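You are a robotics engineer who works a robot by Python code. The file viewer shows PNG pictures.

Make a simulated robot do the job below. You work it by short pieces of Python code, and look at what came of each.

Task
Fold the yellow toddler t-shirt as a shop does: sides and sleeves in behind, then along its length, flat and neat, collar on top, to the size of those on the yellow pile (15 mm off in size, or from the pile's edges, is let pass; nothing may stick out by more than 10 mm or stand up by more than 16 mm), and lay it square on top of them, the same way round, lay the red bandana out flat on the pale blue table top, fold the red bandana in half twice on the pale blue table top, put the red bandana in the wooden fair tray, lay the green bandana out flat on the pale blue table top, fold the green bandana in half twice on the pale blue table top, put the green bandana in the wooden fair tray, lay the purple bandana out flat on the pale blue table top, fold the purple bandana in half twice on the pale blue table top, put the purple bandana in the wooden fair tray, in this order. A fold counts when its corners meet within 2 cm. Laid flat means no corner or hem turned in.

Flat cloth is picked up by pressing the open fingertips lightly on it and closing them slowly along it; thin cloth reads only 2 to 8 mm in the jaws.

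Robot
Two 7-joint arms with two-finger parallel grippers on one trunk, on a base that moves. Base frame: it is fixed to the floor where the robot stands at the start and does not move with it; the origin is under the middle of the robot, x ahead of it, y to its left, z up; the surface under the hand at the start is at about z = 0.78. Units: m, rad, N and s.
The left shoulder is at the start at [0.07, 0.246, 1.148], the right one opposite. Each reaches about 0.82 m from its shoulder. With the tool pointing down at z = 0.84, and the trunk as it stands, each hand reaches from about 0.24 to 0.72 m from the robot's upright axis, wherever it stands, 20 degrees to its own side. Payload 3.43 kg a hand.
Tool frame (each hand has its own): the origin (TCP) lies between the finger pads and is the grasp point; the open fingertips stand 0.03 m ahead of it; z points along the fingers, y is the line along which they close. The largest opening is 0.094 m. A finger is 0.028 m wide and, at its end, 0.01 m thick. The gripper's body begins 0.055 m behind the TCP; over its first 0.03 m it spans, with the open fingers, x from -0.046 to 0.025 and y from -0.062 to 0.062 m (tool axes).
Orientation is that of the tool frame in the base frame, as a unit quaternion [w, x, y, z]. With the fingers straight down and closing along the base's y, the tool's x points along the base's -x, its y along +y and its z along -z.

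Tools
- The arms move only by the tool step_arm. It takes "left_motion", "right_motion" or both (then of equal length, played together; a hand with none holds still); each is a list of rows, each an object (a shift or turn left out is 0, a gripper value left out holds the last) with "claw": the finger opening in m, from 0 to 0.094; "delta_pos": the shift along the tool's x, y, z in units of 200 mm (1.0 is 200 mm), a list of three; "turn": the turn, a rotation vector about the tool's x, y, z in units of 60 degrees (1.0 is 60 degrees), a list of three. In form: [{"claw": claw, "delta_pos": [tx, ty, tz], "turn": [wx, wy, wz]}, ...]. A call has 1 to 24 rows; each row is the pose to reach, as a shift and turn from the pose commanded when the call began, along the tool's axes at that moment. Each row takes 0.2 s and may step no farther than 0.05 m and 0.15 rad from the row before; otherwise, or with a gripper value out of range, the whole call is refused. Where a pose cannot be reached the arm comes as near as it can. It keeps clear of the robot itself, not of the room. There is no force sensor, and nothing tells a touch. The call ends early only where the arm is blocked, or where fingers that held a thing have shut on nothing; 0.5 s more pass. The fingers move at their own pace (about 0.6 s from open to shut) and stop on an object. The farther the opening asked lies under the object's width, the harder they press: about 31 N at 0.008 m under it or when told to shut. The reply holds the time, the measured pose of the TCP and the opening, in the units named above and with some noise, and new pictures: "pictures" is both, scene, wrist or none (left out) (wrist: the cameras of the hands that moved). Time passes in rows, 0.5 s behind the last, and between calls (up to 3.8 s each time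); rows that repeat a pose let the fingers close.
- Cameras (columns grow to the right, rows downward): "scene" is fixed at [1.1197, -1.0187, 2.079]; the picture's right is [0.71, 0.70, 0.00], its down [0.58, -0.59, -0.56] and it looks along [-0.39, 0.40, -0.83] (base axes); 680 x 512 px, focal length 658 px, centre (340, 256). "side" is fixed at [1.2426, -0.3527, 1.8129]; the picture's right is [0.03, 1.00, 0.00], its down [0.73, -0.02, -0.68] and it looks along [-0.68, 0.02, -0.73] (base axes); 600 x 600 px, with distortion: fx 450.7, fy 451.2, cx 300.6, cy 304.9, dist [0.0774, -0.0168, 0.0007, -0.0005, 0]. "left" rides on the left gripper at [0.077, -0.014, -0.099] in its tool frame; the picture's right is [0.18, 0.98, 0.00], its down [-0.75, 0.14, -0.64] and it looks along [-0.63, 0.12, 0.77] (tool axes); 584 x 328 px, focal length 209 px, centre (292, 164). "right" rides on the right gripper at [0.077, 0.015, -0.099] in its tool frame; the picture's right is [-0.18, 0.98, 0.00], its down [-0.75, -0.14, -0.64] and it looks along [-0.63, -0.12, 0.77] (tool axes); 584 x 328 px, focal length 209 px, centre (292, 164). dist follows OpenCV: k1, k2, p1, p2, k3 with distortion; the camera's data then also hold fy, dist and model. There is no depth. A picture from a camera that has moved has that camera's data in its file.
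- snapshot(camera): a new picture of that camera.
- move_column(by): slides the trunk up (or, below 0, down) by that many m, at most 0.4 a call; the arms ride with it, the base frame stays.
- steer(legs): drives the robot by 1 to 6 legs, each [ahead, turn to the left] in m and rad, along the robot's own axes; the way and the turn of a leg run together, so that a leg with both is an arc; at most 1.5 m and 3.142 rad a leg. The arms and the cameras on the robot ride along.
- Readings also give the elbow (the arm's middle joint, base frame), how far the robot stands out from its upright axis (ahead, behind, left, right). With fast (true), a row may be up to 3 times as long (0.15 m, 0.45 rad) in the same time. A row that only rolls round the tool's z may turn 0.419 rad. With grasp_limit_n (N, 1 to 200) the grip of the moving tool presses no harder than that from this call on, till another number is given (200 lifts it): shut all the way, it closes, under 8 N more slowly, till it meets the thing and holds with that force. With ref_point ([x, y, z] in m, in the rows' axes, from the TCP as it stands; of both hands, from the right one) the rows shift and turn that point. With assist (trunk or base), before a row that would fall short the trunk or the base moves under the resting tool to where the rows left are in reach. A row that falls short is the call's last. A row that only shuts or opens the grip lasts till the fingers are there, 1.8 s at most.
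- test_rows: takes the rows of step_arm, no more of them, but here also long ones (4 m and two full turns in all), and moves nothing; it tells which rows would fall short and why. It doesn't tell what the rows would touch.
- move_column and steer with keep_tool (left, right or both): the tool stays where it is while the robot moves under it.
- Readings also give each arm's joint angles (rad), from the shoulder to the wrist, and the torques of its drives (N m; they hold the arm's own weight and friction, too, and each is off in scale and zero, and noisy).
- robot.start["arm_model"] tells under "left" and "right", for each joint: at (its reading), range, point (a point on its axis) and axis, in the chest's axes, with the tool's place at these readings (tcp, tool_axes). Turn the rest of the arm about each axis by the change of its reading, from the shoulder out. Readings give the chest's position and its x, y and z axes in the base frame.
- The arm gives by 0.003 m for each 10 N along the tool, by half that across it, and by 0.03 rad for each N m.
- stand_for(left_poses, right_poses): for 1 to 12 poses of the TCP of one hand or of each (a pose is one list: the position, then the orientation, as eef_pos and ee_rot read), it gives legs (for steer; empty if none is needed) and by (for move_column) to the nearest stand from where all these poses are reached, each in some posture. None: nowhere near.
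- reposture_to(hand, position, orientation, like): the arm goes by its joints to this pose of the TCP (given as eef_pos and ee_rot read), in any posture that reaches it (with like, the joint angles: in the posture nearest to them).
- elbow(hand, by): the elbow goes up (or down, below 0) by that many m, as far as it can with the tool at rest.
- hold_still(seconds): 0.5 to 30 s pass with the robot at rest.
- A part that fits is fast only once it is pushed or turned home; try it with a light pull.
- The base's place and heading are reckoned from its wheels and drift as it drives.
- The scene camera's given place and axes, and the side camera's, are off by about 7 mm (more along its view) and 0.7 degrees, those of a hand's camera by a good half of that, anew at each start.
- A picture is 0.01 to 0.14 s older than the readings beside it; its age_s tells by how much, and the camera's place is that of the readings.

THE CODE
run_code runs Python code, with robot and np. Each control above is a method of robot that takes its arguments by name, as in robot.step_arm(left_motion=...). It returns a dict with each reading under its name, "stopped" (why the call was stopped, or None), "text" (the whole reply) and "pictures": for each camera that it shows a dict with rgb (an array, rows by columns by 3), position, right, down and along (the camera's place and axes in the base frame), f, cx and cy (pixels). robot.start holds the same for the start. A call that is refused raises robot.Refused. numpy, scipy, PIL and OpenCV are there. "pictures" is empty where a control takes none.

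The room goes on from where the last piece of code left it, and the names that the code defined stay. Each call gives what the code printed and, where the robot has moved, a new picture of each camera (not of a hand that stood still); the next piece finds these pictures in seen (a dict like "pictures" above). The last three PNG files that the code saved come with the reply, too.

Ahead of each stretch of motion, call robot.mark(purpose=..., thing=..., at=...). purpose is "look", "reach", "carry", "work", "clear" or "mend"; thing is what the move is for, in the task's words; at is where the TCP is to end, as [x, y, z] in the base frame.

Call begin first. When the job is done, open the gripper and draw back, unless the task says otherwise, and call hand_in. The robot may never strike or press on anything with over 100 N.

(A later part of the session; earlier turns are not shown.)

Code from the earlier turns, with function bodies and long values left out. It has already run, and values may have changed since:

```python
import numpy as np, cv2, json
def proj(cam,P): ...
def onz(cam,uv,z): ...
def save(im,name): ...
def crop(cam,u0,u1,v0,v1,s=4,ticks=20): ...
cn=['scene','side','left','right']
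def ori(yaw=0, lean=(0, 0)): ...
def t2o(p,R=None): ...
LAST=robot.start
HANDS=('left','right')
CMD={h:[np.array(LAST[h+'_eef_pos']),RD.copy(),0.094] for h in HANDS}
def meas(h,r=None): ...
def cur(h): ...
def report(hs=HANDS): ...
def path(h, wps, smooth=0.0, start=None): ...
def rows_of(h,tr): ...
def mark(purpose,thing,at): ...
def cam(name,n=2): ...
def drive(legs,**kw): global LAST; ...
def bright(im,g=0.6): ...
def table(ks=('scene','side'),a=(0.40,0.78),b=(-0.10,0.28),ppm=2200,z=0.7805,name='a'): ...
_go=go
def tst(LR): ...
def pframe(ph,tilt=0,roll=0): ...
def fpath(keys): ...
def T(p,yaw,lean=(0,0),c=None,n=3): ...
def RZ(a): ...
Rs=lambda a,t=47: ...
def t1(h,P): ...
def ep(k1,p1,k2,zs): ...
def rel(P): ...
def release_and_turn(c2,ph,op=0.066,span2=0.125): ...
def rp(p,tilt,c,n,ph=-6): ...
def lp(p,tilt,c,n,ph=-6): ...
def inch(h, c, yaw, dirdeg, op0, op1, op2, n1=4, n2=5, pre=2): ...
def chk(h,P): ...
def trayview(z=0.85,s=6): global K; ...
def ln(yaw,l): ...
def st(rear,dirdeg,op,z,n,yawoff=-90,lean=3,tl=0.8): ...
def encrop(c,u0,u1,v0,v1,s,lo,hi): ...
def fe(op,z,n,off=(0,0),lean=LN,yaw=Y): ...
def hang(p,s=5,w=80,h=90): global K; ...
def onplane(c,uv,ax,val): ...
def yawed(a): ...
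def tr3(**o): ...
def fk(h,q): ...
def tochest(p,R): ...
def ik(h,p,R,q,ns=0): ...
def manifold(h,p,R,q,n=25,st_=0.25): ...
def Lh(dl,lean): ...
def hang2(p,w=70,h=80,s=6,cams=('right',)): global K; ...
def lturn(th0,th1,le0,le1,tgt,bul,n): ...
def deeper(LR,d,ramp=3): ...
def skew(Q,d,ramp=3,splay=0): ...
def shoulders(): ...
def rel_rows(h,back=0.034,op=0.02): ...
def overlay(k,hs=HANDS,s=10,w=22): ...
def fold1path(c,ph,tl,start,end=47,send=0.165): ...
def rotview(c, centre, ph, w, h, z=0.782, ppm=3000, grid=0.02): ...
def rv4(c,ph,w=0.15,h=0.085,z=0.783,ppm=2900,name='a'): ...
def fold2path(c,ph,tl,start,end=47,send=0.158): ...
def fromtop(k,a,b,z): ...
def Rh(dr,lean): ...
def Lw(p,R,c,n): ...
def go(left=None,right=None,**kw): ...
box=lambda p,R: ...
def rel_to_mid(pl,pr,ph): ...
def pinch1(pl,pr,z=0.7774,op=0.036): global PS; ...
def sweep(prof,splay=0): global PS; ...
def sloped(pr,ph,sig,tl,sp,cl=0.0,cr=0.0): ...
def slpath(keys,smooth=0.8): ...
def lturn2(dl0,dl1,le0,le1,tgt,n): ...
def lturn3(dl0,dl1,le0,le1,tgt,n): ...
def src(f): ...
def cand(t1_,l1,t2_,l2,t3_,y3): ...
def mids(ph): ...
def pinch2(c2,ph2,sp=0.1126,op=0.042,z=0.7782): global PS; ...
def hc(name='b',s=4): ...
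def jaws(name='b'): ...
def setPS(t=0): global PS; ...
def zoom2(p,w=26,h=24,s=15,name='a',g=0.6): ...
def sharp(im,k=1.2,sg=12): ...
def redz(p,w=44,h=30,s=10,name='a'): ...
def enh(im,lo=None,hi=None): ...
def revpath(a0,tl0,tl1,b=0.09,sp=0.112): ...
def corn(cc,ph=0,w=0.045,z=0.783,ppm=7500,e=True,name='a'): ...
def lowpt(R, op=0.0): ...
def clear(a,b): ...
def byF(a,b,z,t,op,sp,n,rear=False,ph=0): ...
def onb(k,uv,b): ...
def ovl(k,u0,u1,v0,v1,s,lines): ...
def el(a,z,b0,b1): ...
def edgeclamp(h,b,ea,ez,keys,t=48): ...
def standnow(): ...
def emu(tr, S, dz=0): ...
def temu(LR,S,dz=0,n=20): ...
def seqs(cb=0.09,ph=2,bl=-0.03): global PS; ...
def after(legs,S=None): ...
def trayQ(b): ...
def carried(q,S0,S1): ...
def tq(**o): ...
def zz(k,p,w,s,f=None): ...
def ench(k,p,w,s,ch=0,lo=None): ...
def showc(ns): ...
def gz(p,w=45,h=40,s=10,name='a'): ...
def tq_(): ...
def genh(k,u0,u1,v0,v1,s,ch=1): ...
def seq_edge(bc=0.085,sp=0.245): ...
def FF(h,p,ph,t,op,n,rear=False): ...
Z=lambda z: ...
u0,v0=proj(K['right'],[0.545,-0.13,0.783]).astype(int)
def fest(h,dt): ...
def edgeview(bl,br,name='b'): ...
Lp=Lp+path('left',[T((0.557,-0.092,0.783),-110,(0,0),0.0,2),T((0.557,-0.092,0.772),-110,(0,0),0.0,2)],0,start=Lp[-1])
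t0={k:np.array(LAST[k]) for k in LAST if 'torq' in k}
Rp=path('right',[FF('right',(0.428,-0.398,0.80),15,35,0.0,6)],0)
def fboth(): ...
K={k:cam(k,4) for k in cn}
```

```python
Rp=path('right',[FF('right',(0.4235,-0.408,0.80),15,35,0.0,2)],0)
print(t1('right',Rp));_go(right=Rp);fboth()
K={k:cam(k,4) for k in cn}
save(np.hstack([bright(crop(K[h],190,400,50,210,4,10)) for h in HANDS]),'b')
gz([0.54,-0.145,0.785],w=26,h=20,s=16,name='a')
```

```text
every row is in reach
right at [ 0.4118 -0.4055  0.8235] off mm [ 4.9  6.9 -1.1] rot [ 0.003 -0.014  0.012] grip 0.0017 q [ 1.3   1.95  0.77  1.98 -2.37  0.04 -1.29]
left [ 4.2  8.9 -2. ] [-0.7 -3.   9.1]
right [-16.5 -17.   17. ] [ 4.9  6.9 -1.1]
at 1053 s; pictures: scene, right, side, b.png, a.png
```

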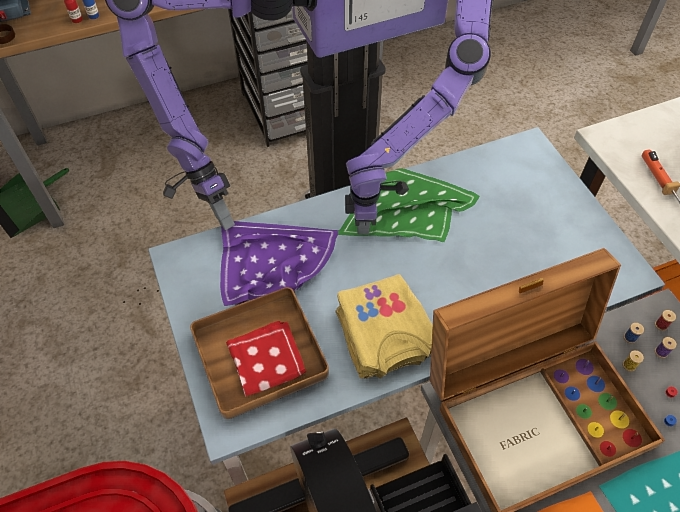

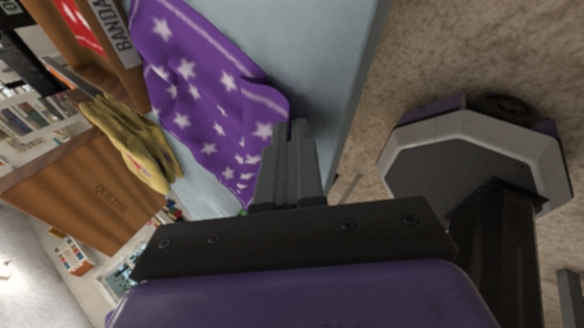

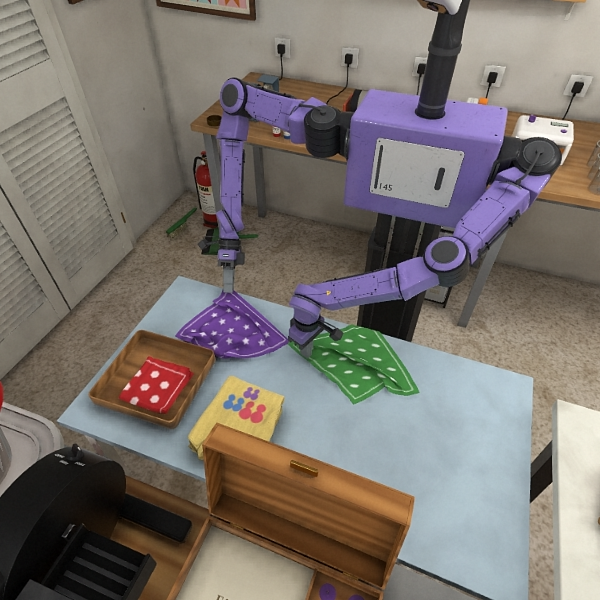

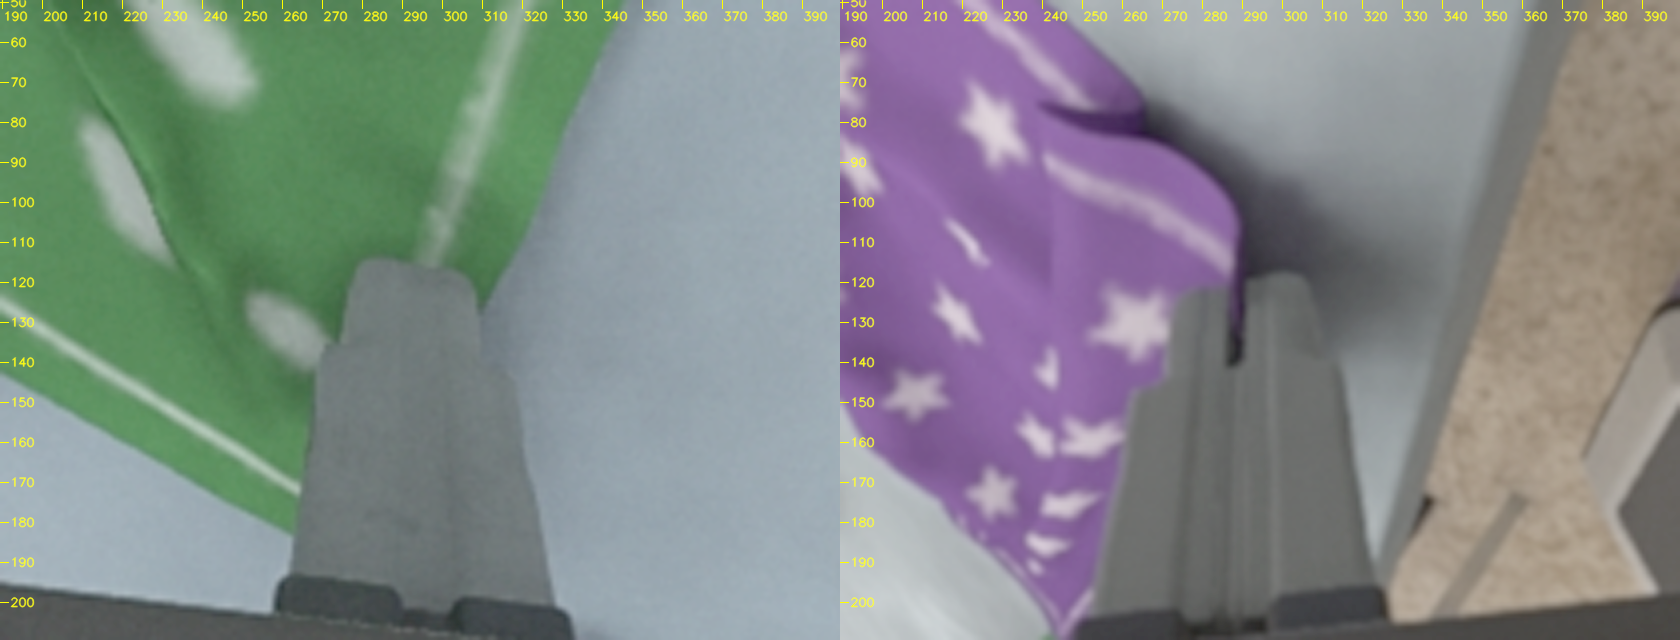

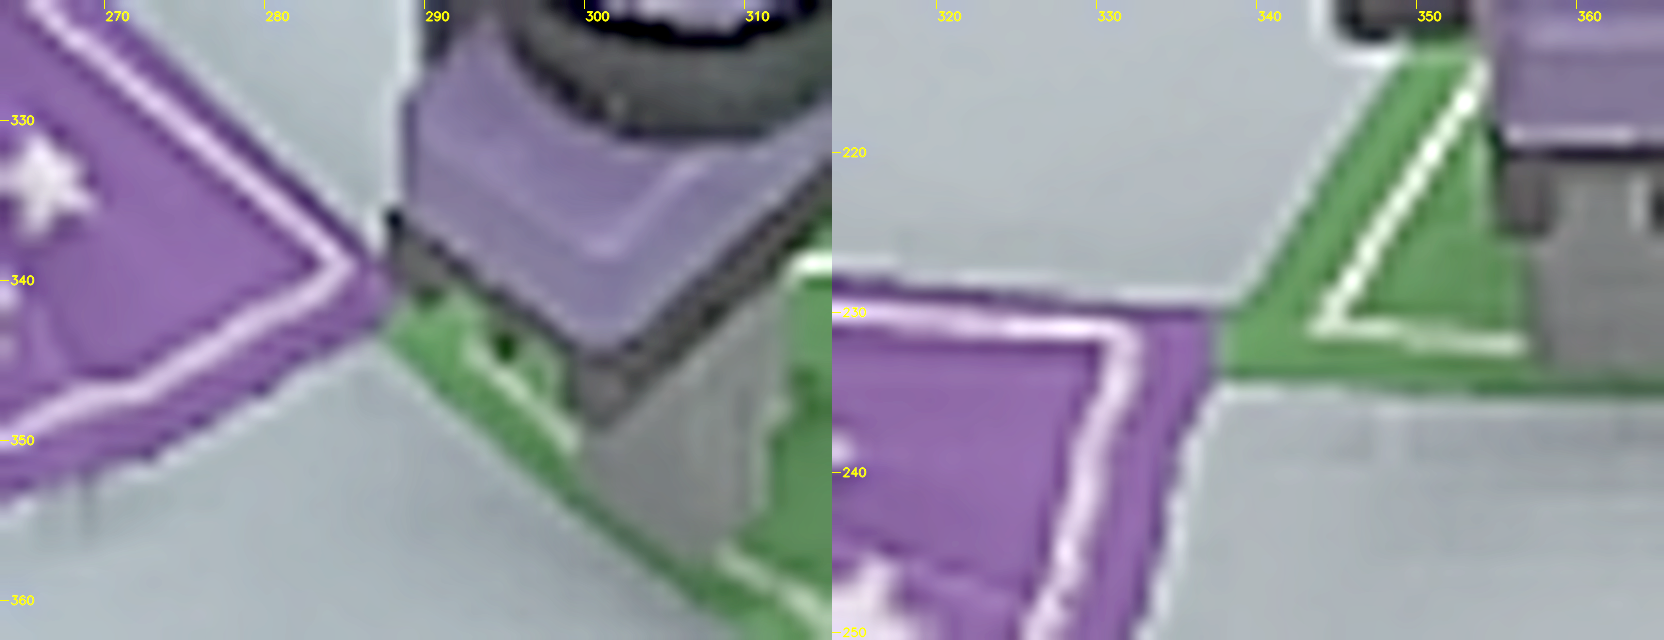

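```python
Rp=path('right',[FF('right',(0.4175,-0.422,0.80),15,35,0.0,1),(None,None,None,1)],0)
print(t1('right',Rp));_go(right=Rp);fboth()
K={k:cam(k,4) for k in cn}
save(np.hstack([bright(crop(K[h],190,400,50,210,4,10)) for h in HANDS]),'b')
gz([0.54,-0.145,0.785],w=26,h=20,s=16,name='a')
```

```text
every row is in reach
right at [ 0.4077 -0.4175  0.8228] off mm [ 6.8  9.  -1.8] rot [ 0.01  -0.018  0.012] grip 0.0017 q [ 1.2   1.92  0.84  1.95 -2.38  0.12 -1.28]
left [ 7.5 13.  -2.5] [-2.3 -5.4  9.1]
right [-20.4 -23.1  21.4] [ 6.8  9.  -1.8]
at 1054 s; pictures: scene, right, side, b.png, a.png
```

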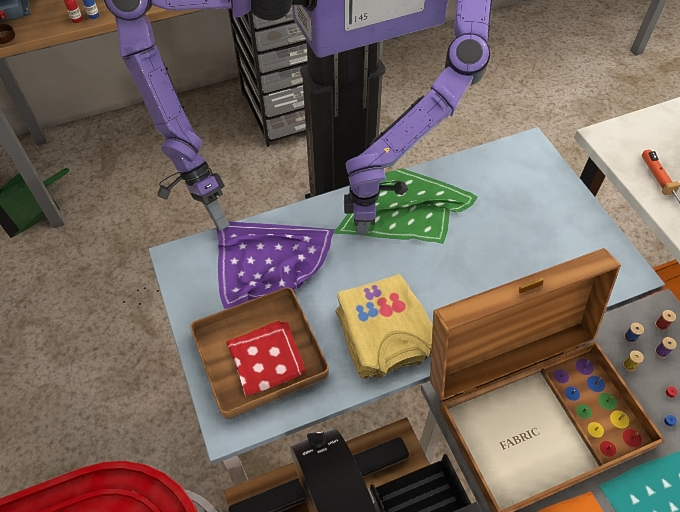

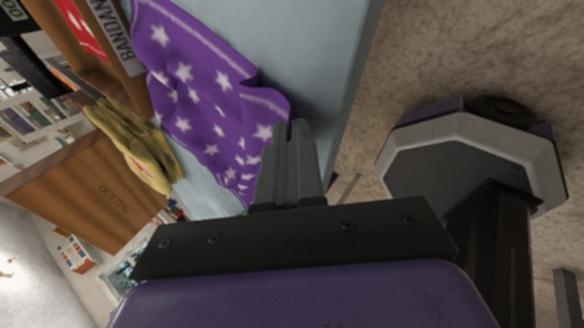

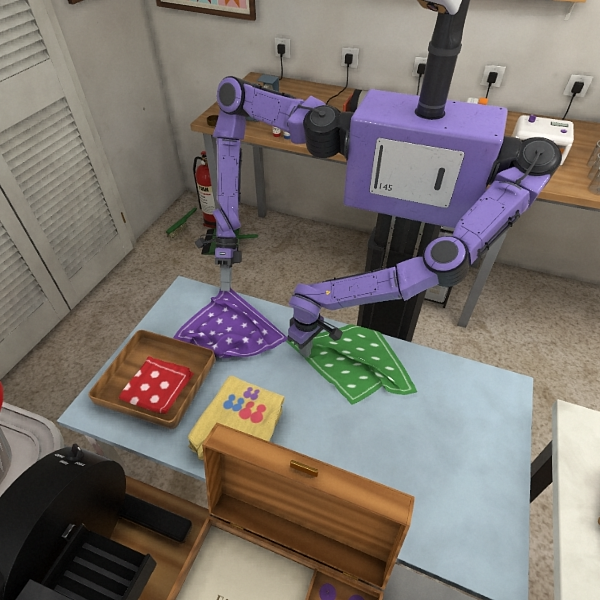

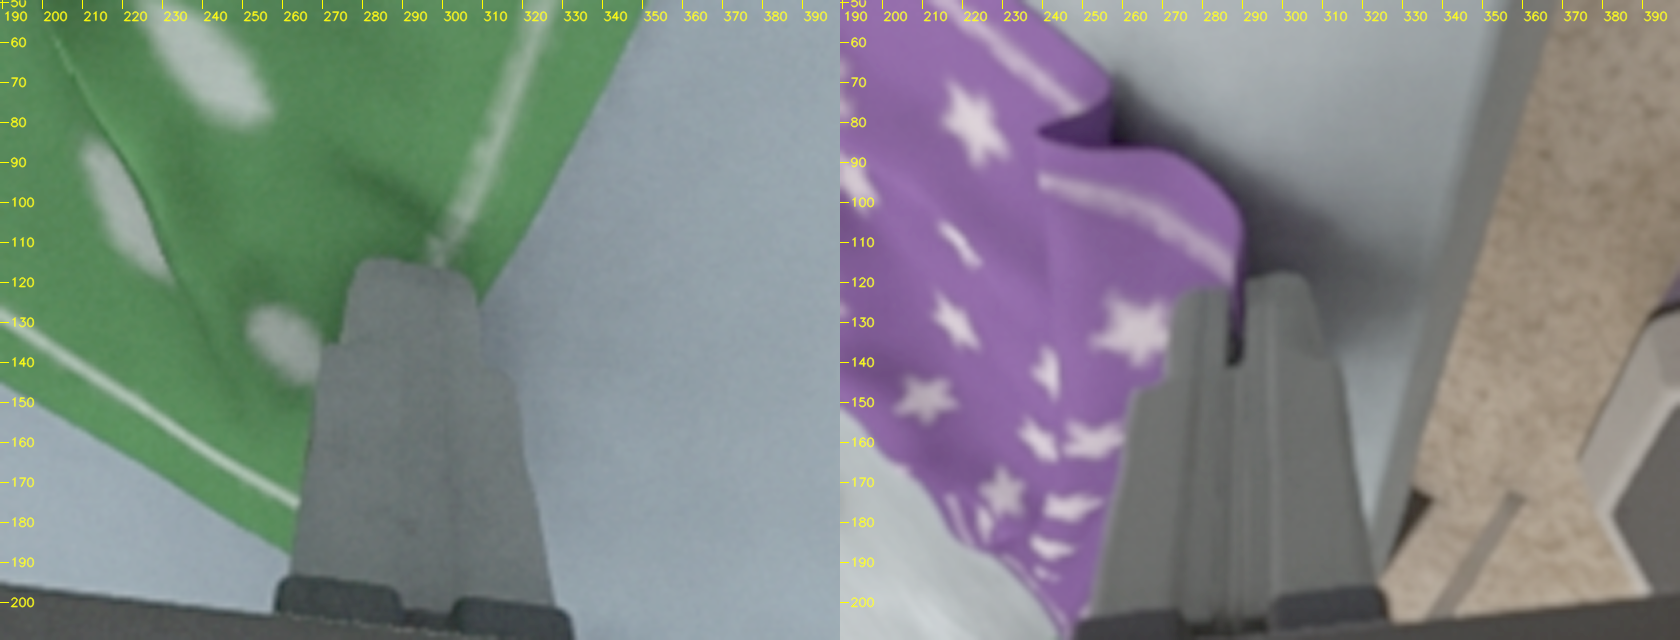

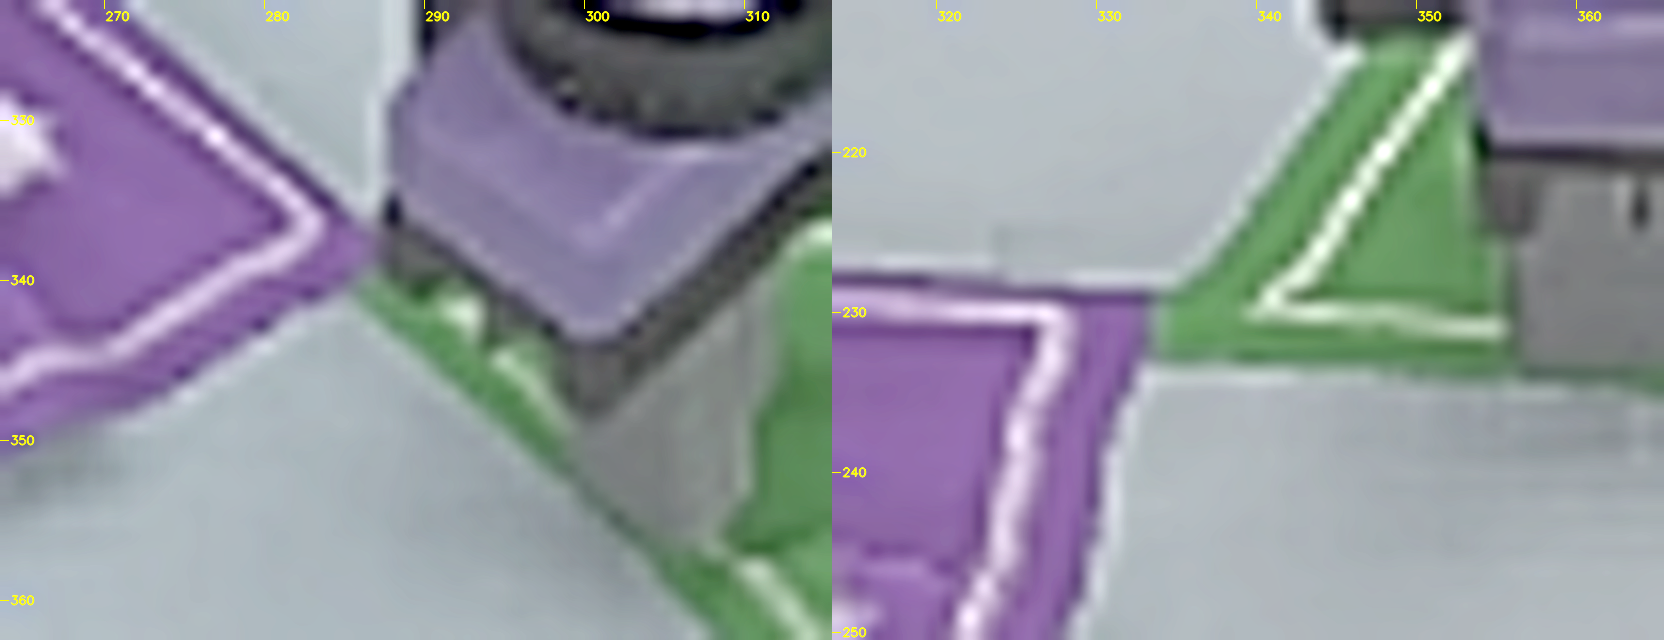

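```python
p,R,c=cur('left')
Lp=path('left',[(p+[0,0,-0.008],R,c,2),(p+[0.002,0.005,-0.008],R,c,2),(None,None,None,1)],0)
Rp=path('right',[(None,None,None,2),FF('right',(0.4095,-0.441,0.80),15,35,0.0,2),(None,None,None,1)],0)
print(tst((Lp,Rp)));_go(Lp,Rp);fboth()
K={k:cam(k,4) for k in cn}
save(np.hstack([bright(crop(K[h],190,400,50,210,4,10)) for h in HANDS]),'b')
gz([0.535,-0.155,0.785],w=26,h=20,s=16,name='a')
```

```text
every row is in reach
left at [ 0.5536 -0.0981  0.8112] off mm [ -5.4 -11.1  17.2] rot [-0.028  0.002 -0.005] grip 0.0 q [ 1.08 -0.33  1.31  0.85 -1.47 -1.4  -0.24]
right at [ 0.4025 -0.4294  0.8235] off mm [ 9.6 16.  -1.1] rot [ 0.034 -0.027  0.023] grip 0.002 q [ 1.04  1.89  0.94  1.9  -2.44  0.24 -1.24]
left [ 11.3  22.7 -16.5] [ -5.4 -11.1  17.2]
right [-30.6 -38.1  30.6] [ 9.6 16.  -1.1]
at 1056 s; pictures: scene, right, side, b.png, a.png
```

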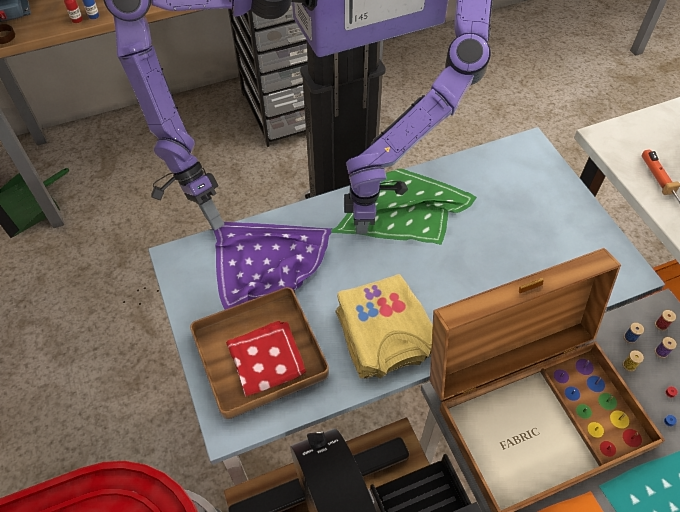

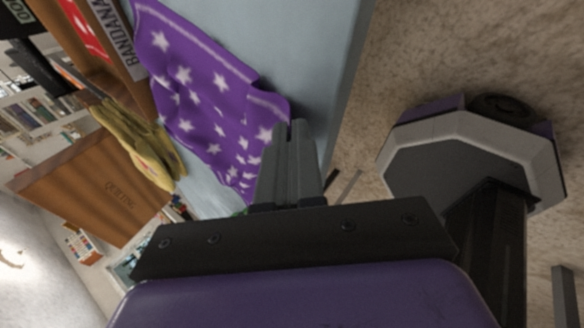

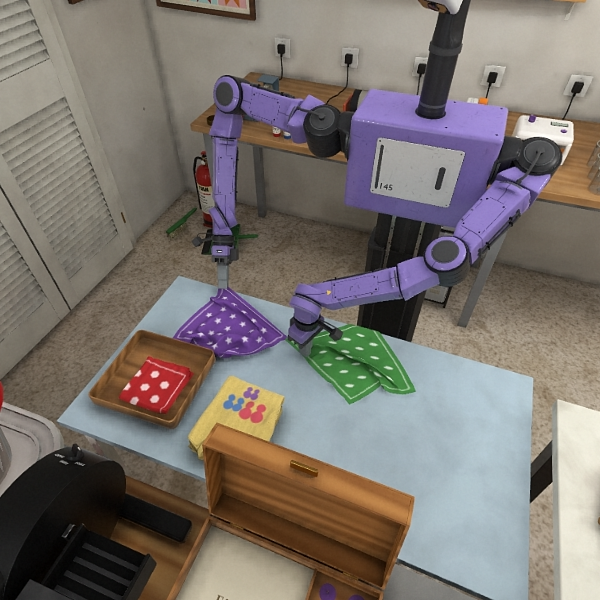

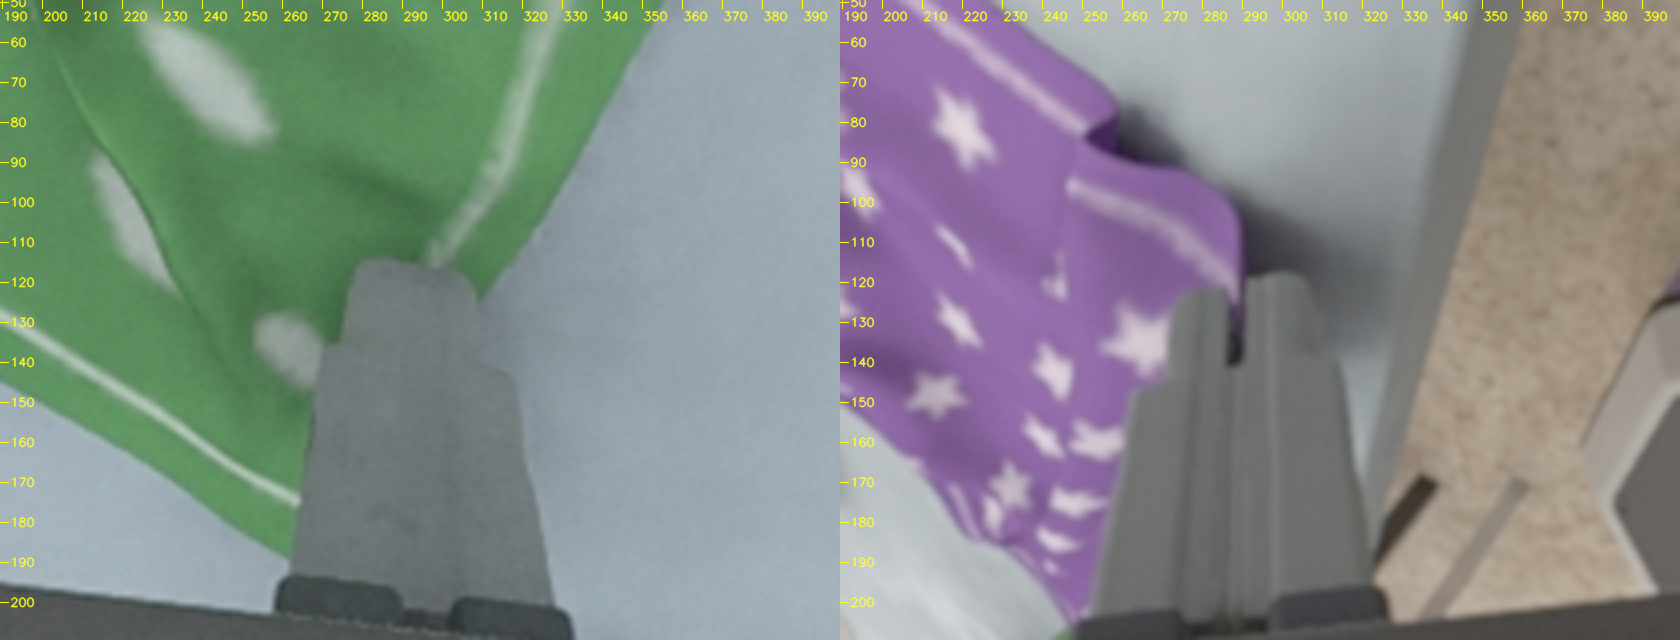

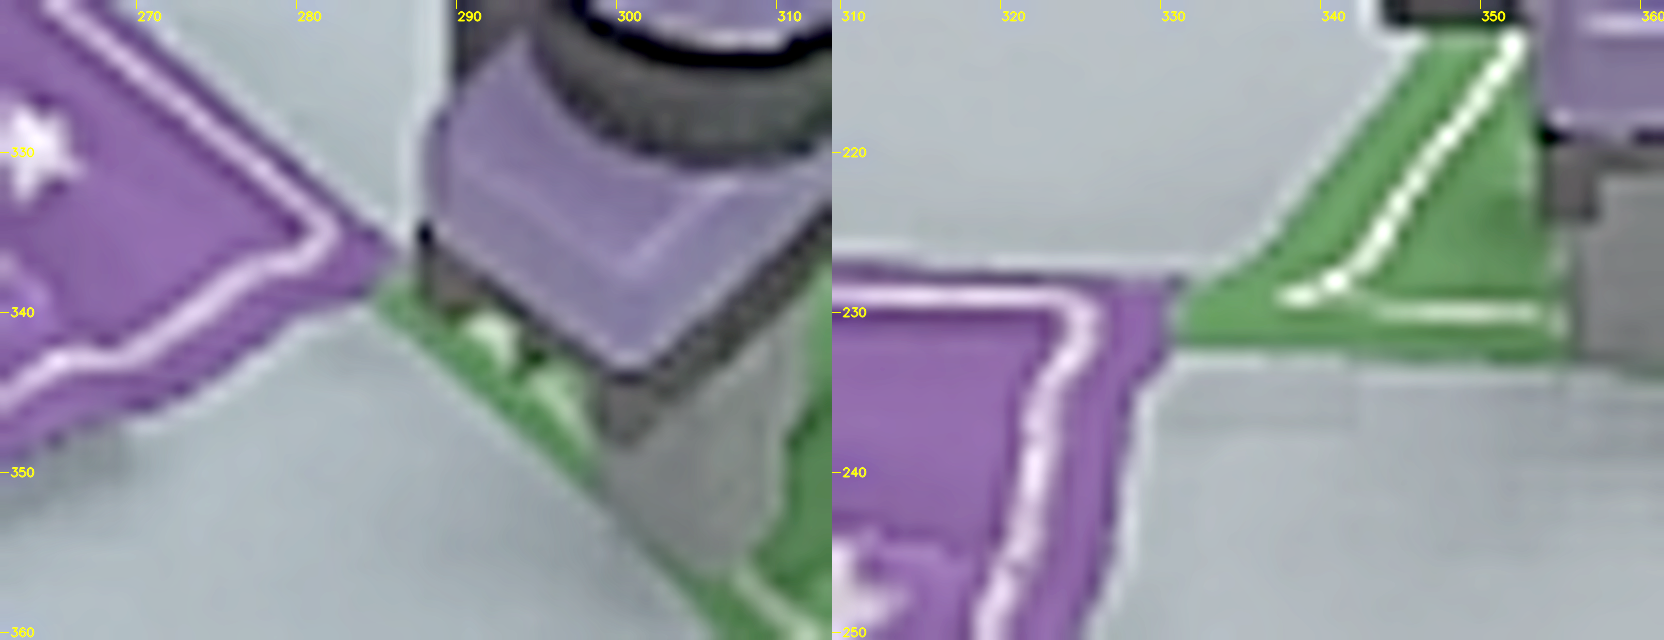

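```python
p,R,c=cur('left');tp=p+0.03*R[:,2]
Lp=path('left',[T((0.557,-0.092,0.768),-110,(0,0),0.0,2),T((0.557,-0.092,0.775),-110,(0,0),0.0,2),T((0.557,-0.092,0.80),-110,(0,0),0.0,2),T((0.548,-0.125,0.812),-110,(0,0),0.04,4)],0)
Rp=path('right',[FF('right',(0.432,-0.388,0.80),15,35,0.0,4)],0)
print(tst((Lp,Rp)));_go(Lp,Rp)
K={k:cam(k,10) for k in cn}
u0,v0=proj(K['left'],[0.543,-0.145,0.783]).astype(int);print(u0,v0)
save(np.hstack([genh('left',u0-32,u0+32,v0-32,v0+32,13),cv2.resize(bright(crop(K['left'],190,400,50,210,4,20)),(1092,832))]),'b')
gz([0.54,-0.145,0.785],w=26,h=20,s=16,name='a')
```

```text
Traceback (most recent call last):
  File "code419", line 4, in <module>
    print(tst((Lp,Rp)));_go(Lp,Rp)
          ~~~^^^^^^^^^
  File "code87", line 9, in tst
    return robot.test_rows(left_motion=rows_of('left',LR[0]),right_motion=rows_of('right',LR[1]))['text']
           ~~~~~~~~~~~~~~~^^^^^^^^^^^^^^^^^^^^^^^^^^^^^^^^^^^^^^^^^^^^^^^^^^^^^^^^^^^^^^^^^^^^^^^
Refused: give rows for one hand, or as many for the one as for the other
at 1056 s; pictures: none, as the robot has not moved
```

```python
def tst(LR):
    L,R=LR;n=max(len(L),len(R));L=list(L)+[L[-1]]*(n-len(L));R=list(R)+[R[-1]]*(n-len(R))
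    idx=list(range(n)) if n<=24 else sorted(set(np.linspace(0,n-1,24).astype(int)))
    return robot.test_rows(left_motion=rows_of('left',[L[i] for i in idx]),right_motion=rows_of('right',[R[i] for i in idx]))['text']
print(tst((Lp,Rp)));_go(Lp,Rp)
K={k:cam(k,10) for k in cn}
u0,v0=proj(K['left'],[0.543,-0.145,0.783]).astype(int);print(u0,v0)
save(np.hstack([genh('left',u0-32,u0+32,v0-32,v0+32,13),cv2.resize(bright(crop(K['left'],190,400,50,210,4,20)),(1092,832))]),'b')
gz([0.54,-0.145,0.785],w=26,h=20,s=16,name='a')
```

```text
left hand would fall short: row 9, 10 (row 9: the arm would meet the robot's body; short by 0.007 m and 0.0 rad; the last pose is in reach with the trunk moved by -0.05 m; with assist the robot looks for a place from which the rows are in reach)
left at [ 0.5537 -0.1086  0.8361] off mm [ 5.7 16.4 -5.9] rot [ 0.001 -0.001  0.002] grip 0.0302 q [ 1.12 -0.35  1.33  0.88 -1.43 -1.49 -0.16]
right at [ 0.4166 -0.3917  0.8231] off mm [ 1.2  0.8 -1.5] rot [-0.004 -0.003  0.008] grip 0.0017 q [ 1.44  2.    0.68  2.03 -2.33 -0.07 -1.32]
284 157
at 1059 s; pictures: scene, right, left, side, b.png, a.png
```

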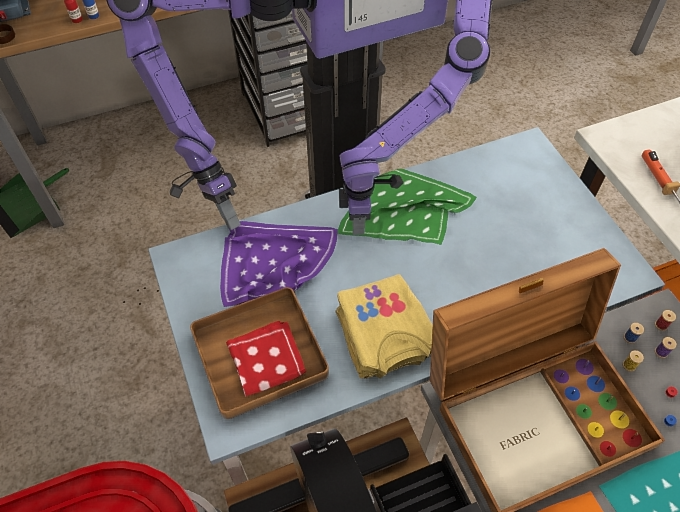

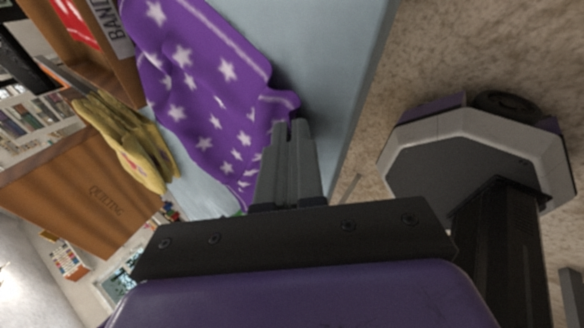

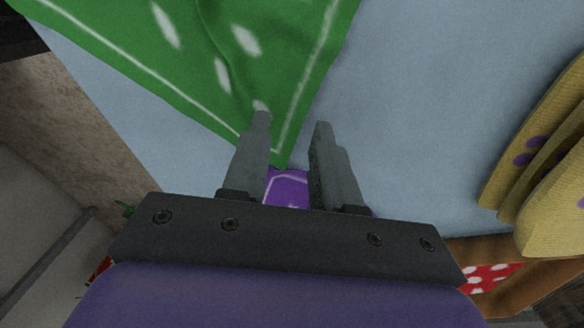

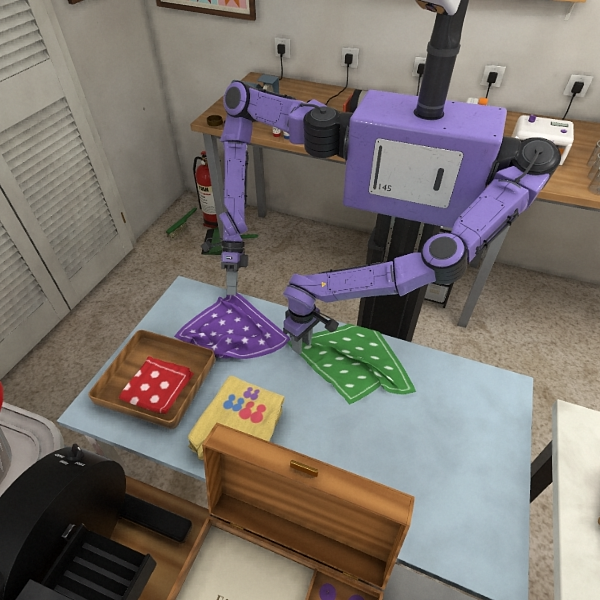

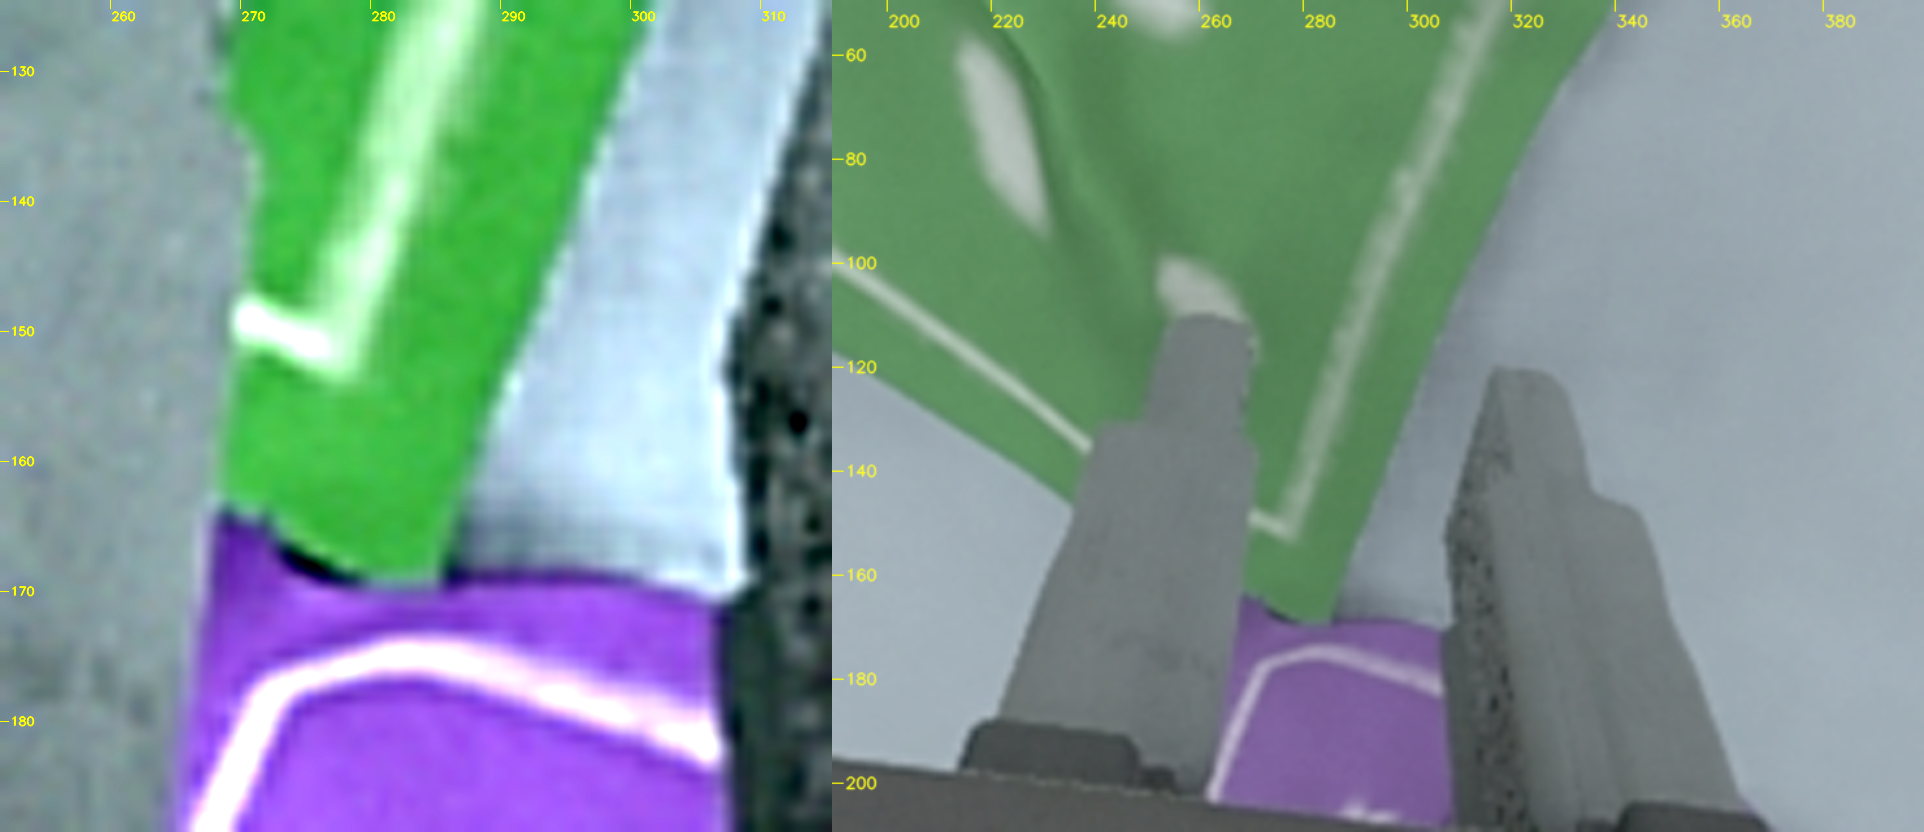

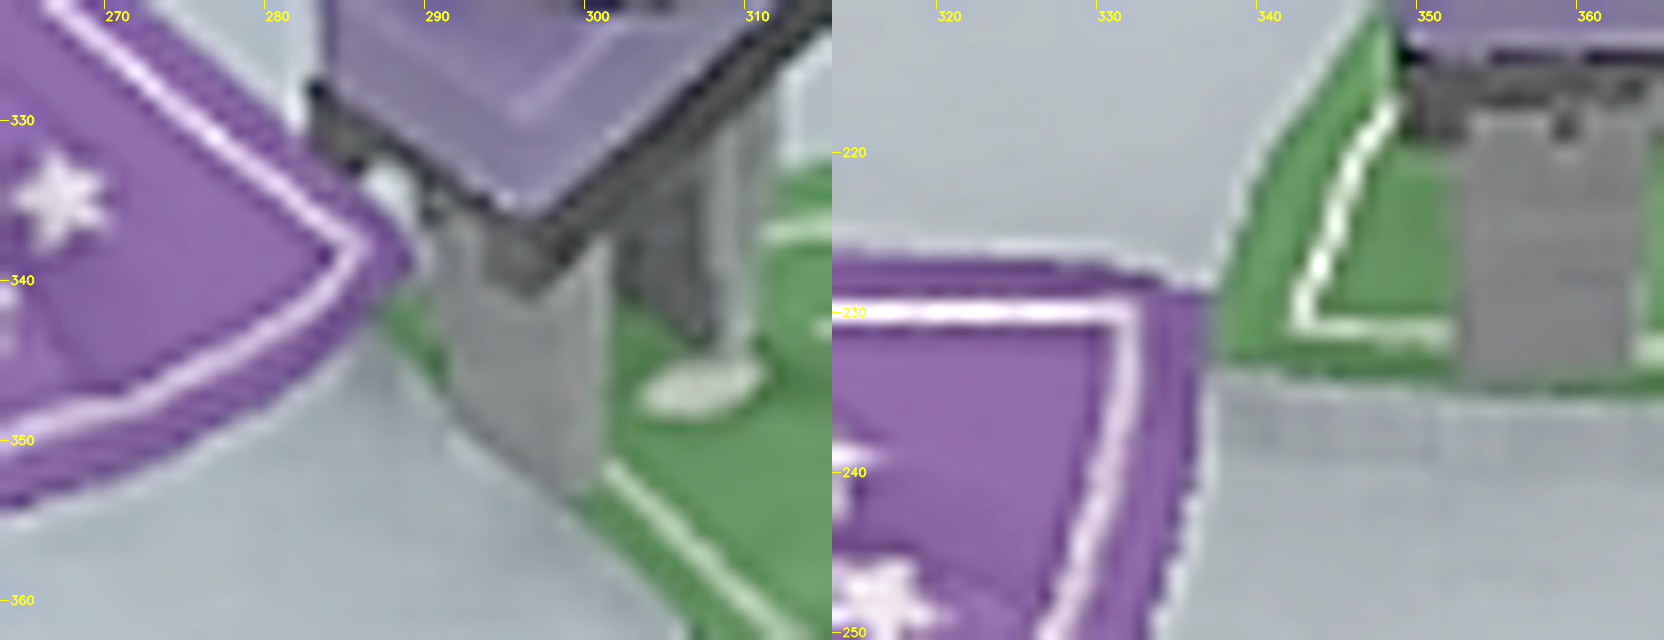

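```python
pm,Rm_=meas('left');pp,RR=t2o(pm-np.array([0.0015,0.002,-0.0003]),ori(-110));CMD['left']=[pp,RR,0.03];report()
J=tq(left=(278,167),scene=(337.3,231));print(J)
print(np.round(onz(K['left'],np.array([[270,164.],[285,169.]]),0.783),4))
for yaw in(-110,-90,-70):
    for dz in(0,):
        Lp=path('left',[T((0.54,-0.145,0.80),yaw,(0,0),0.0,4),T((0.54,-0.145,0.772),yaw,(0,0),0.0,2)],0)
        print(yaw,t1('left',Lp))
N=standnow()
for dz in(-0.06,-0.1):
    Lp=path('left',[T((0.54,-0.145,0.80),-110,(0,0),0.0,4),T((0.54,-0.145,0.772),-110,(0,0),0.0,2)],0)
    Rp=path('right',[FF('right',(0.41,-0.44,0.80),15,35,0.0,6)],0)
    print(dz,temu((Lp,Rp),N,dz))
```

```text
left at [ 0.5537 -0.1086  0.8361] off mm [ 1.5  2.  -0.3] rot [ 0.001 -0.001  0.002] grip 0.0302 q [ 1.12 -0.35  1.33  0.88 -1.43 -1.49 -0.16]
right at [ 0.4166 -0.3917  0.8231] off mm [ 1.2  0.8 -1.5] rot [-0.004 -0.003  0.008] grip 0.0017 q [ 1.44  2.    0.68  2.03 -2.33 -0.07 -1.32]
(array([ 0.5356, -0.1529,  0.7861]), [0.1, 0.1])
[[ 0.5284 -0.1506  0.783 ]
 [ 0.5411 -0.1589  0.783 ]]
-110 left hand would fall short: row 1, 2, 3, 4, 5, 6 (row 1: the arm would meet the robot's body; short by 0.009 m and 0.0 rad; the last pose is in reach with the trunk moved by -0.15 m; with assist the robot looks for a place from which the rows are in reach)
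-90 left hand would fall short: row 1, 2, 3, 4, 5, 6 (row 1: the arm would meet the robot's body; short by 0.009 m and 0.087 rad; the last pose is in reach with the trunk moved by -0.15 m; with assist the robot looks for a place from which the rows are in reach)
-70 left hand would fall short: row 1, 2, 3, 4, 5, 6 (row 1: the arm would meet the robot's body; short by 0.008 m and 0.157 rad; the last pose is in reach with the trunk moved by -0.15 m; with assist the robot looks for a place from which the rows are in reach)
-0.06 left hand would fall short: row 3, 4, 5, 6 (row 3: the arm would meet the robot's body; short by 0.006 m and 0.0 rad; the last pose is in reach with the trunk moved by -0.1 m; with assist the robot looks for a place from which the rows are in reach)
-0.1 left hand would fall short: row 4, 5, 6 (row 4: the arm would meet the robot's body; short by 0.005 m and 0.0 rad; the last pose is in reach with the trunk moved by -0.05 m; with assist the robot looks for a place from which the rows are in reach)
at 1059 s; pictures: scene, side
```

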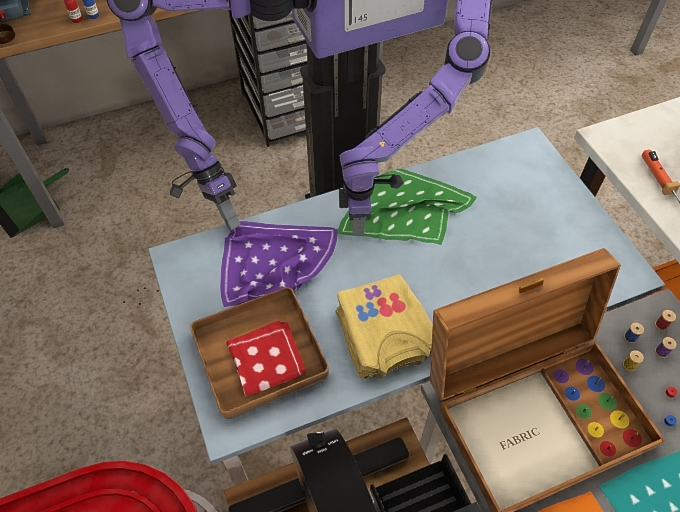

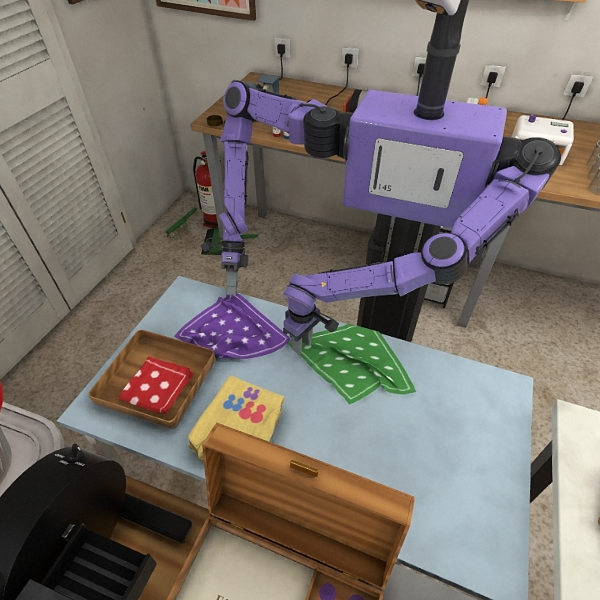

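```python
Lp=path('left',[T((0.54,-0.145,0.80),-110,(0,0),0.0,4),T((0.54,-0.145,0.772),-110,(0,0),0.0,2)],0)
Rp=path('right',[FF('right',(0.41,-0.44,0.80),15,35,0.0,6)],0)
for dh in(-10,-15,-20): print(dh,temu((Lp,Rp),(N[0],N[1],N[2]+dh)))
```

```text
-10 every row is in reach
-15 every row is in reach
-20 every row is in reach
at 1059 s; pictures: scene, side
```

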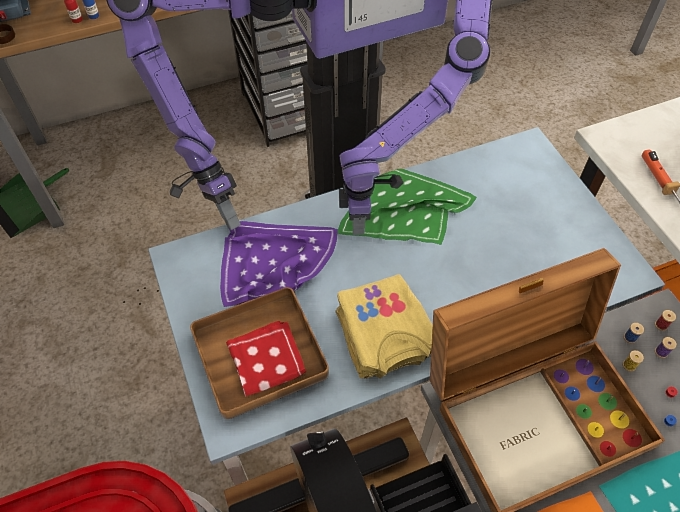

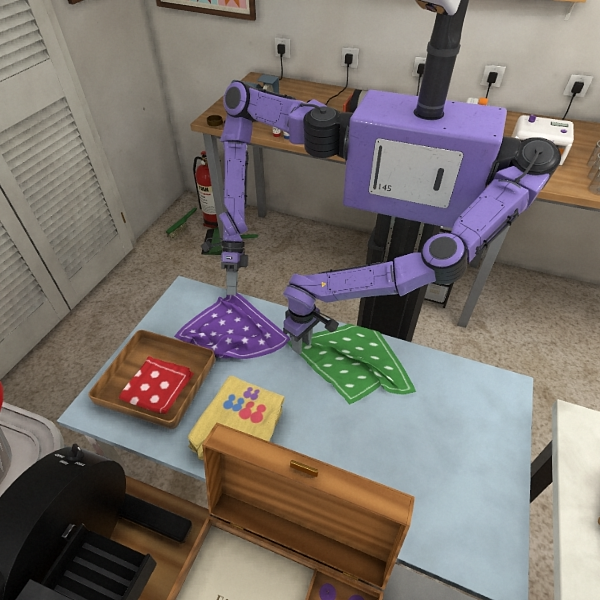

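```python
mark('mend','green bandana',(0.538,-0.147,0.81))
drive([[0,-0.26]],keep_tool='both');print(standnow())
def recmd(offL=(0.0012,0.002,-0.0003),offR=(0.0005,0.0012,-0.002)):
    for h,o in(('left',offL),('right',offR)):
        pm,_=meas(h);pp,RR=t2o(pm-np.array(o),cur(h)[1]);CMD[h][0]=pp
recmd()
go(path('left',[T((0.538,-0.142,0.803),-112,(0,0),0.026,4)],0))
K={k:cam(k,10) for k in cn}
u0,v0=proj(K['left'],[0.5356,-0.153,0.786]).astype(int);print(u0,v0)
save(np.hstack([genh('left',u0-32,u0+32,v0-32,v0+32,13),cv2.resize(bright(crop(K['left'],190,400,50,210,4,20)),(1092,832))]),'b')
```

```text
[0.1582, 0.0012, -0.641] [0.49, 0.27, 0.31, 0.6]
left at [ 0.5545 -0.1064  0.8355] off mm [ 2.3  4.2 -0.9] rot [ 0.004 -0.004  0.004] grip 0.0302 q [ 1.2   0.03  1.31  1.27 -1.45 -1.45  0.09]
right at [ 0.4187 -0.39    0.8227] off mm [ 3.3  2.4 -1.9] rot [-0.004 -0.004  0.012] grip 0.0017 q [ 1.8   1.54  0.4   1.96 -2.58 -0.16 -0.87]
[  0.14656428   0.0670928  -14.10953893   1.2603    ]
left at [ 0.5397 -0.1398  0.833 ] off mm [ 1.7  2.2 -0. ] rot [ 0.007 -0.001  0.002] grip 0.027 q [ 1.19 -0.1   1.3   1.14 -1.42 -1.45  0.05]
287 138
at 1064 s; pictures: scene, left, side, b.png
```

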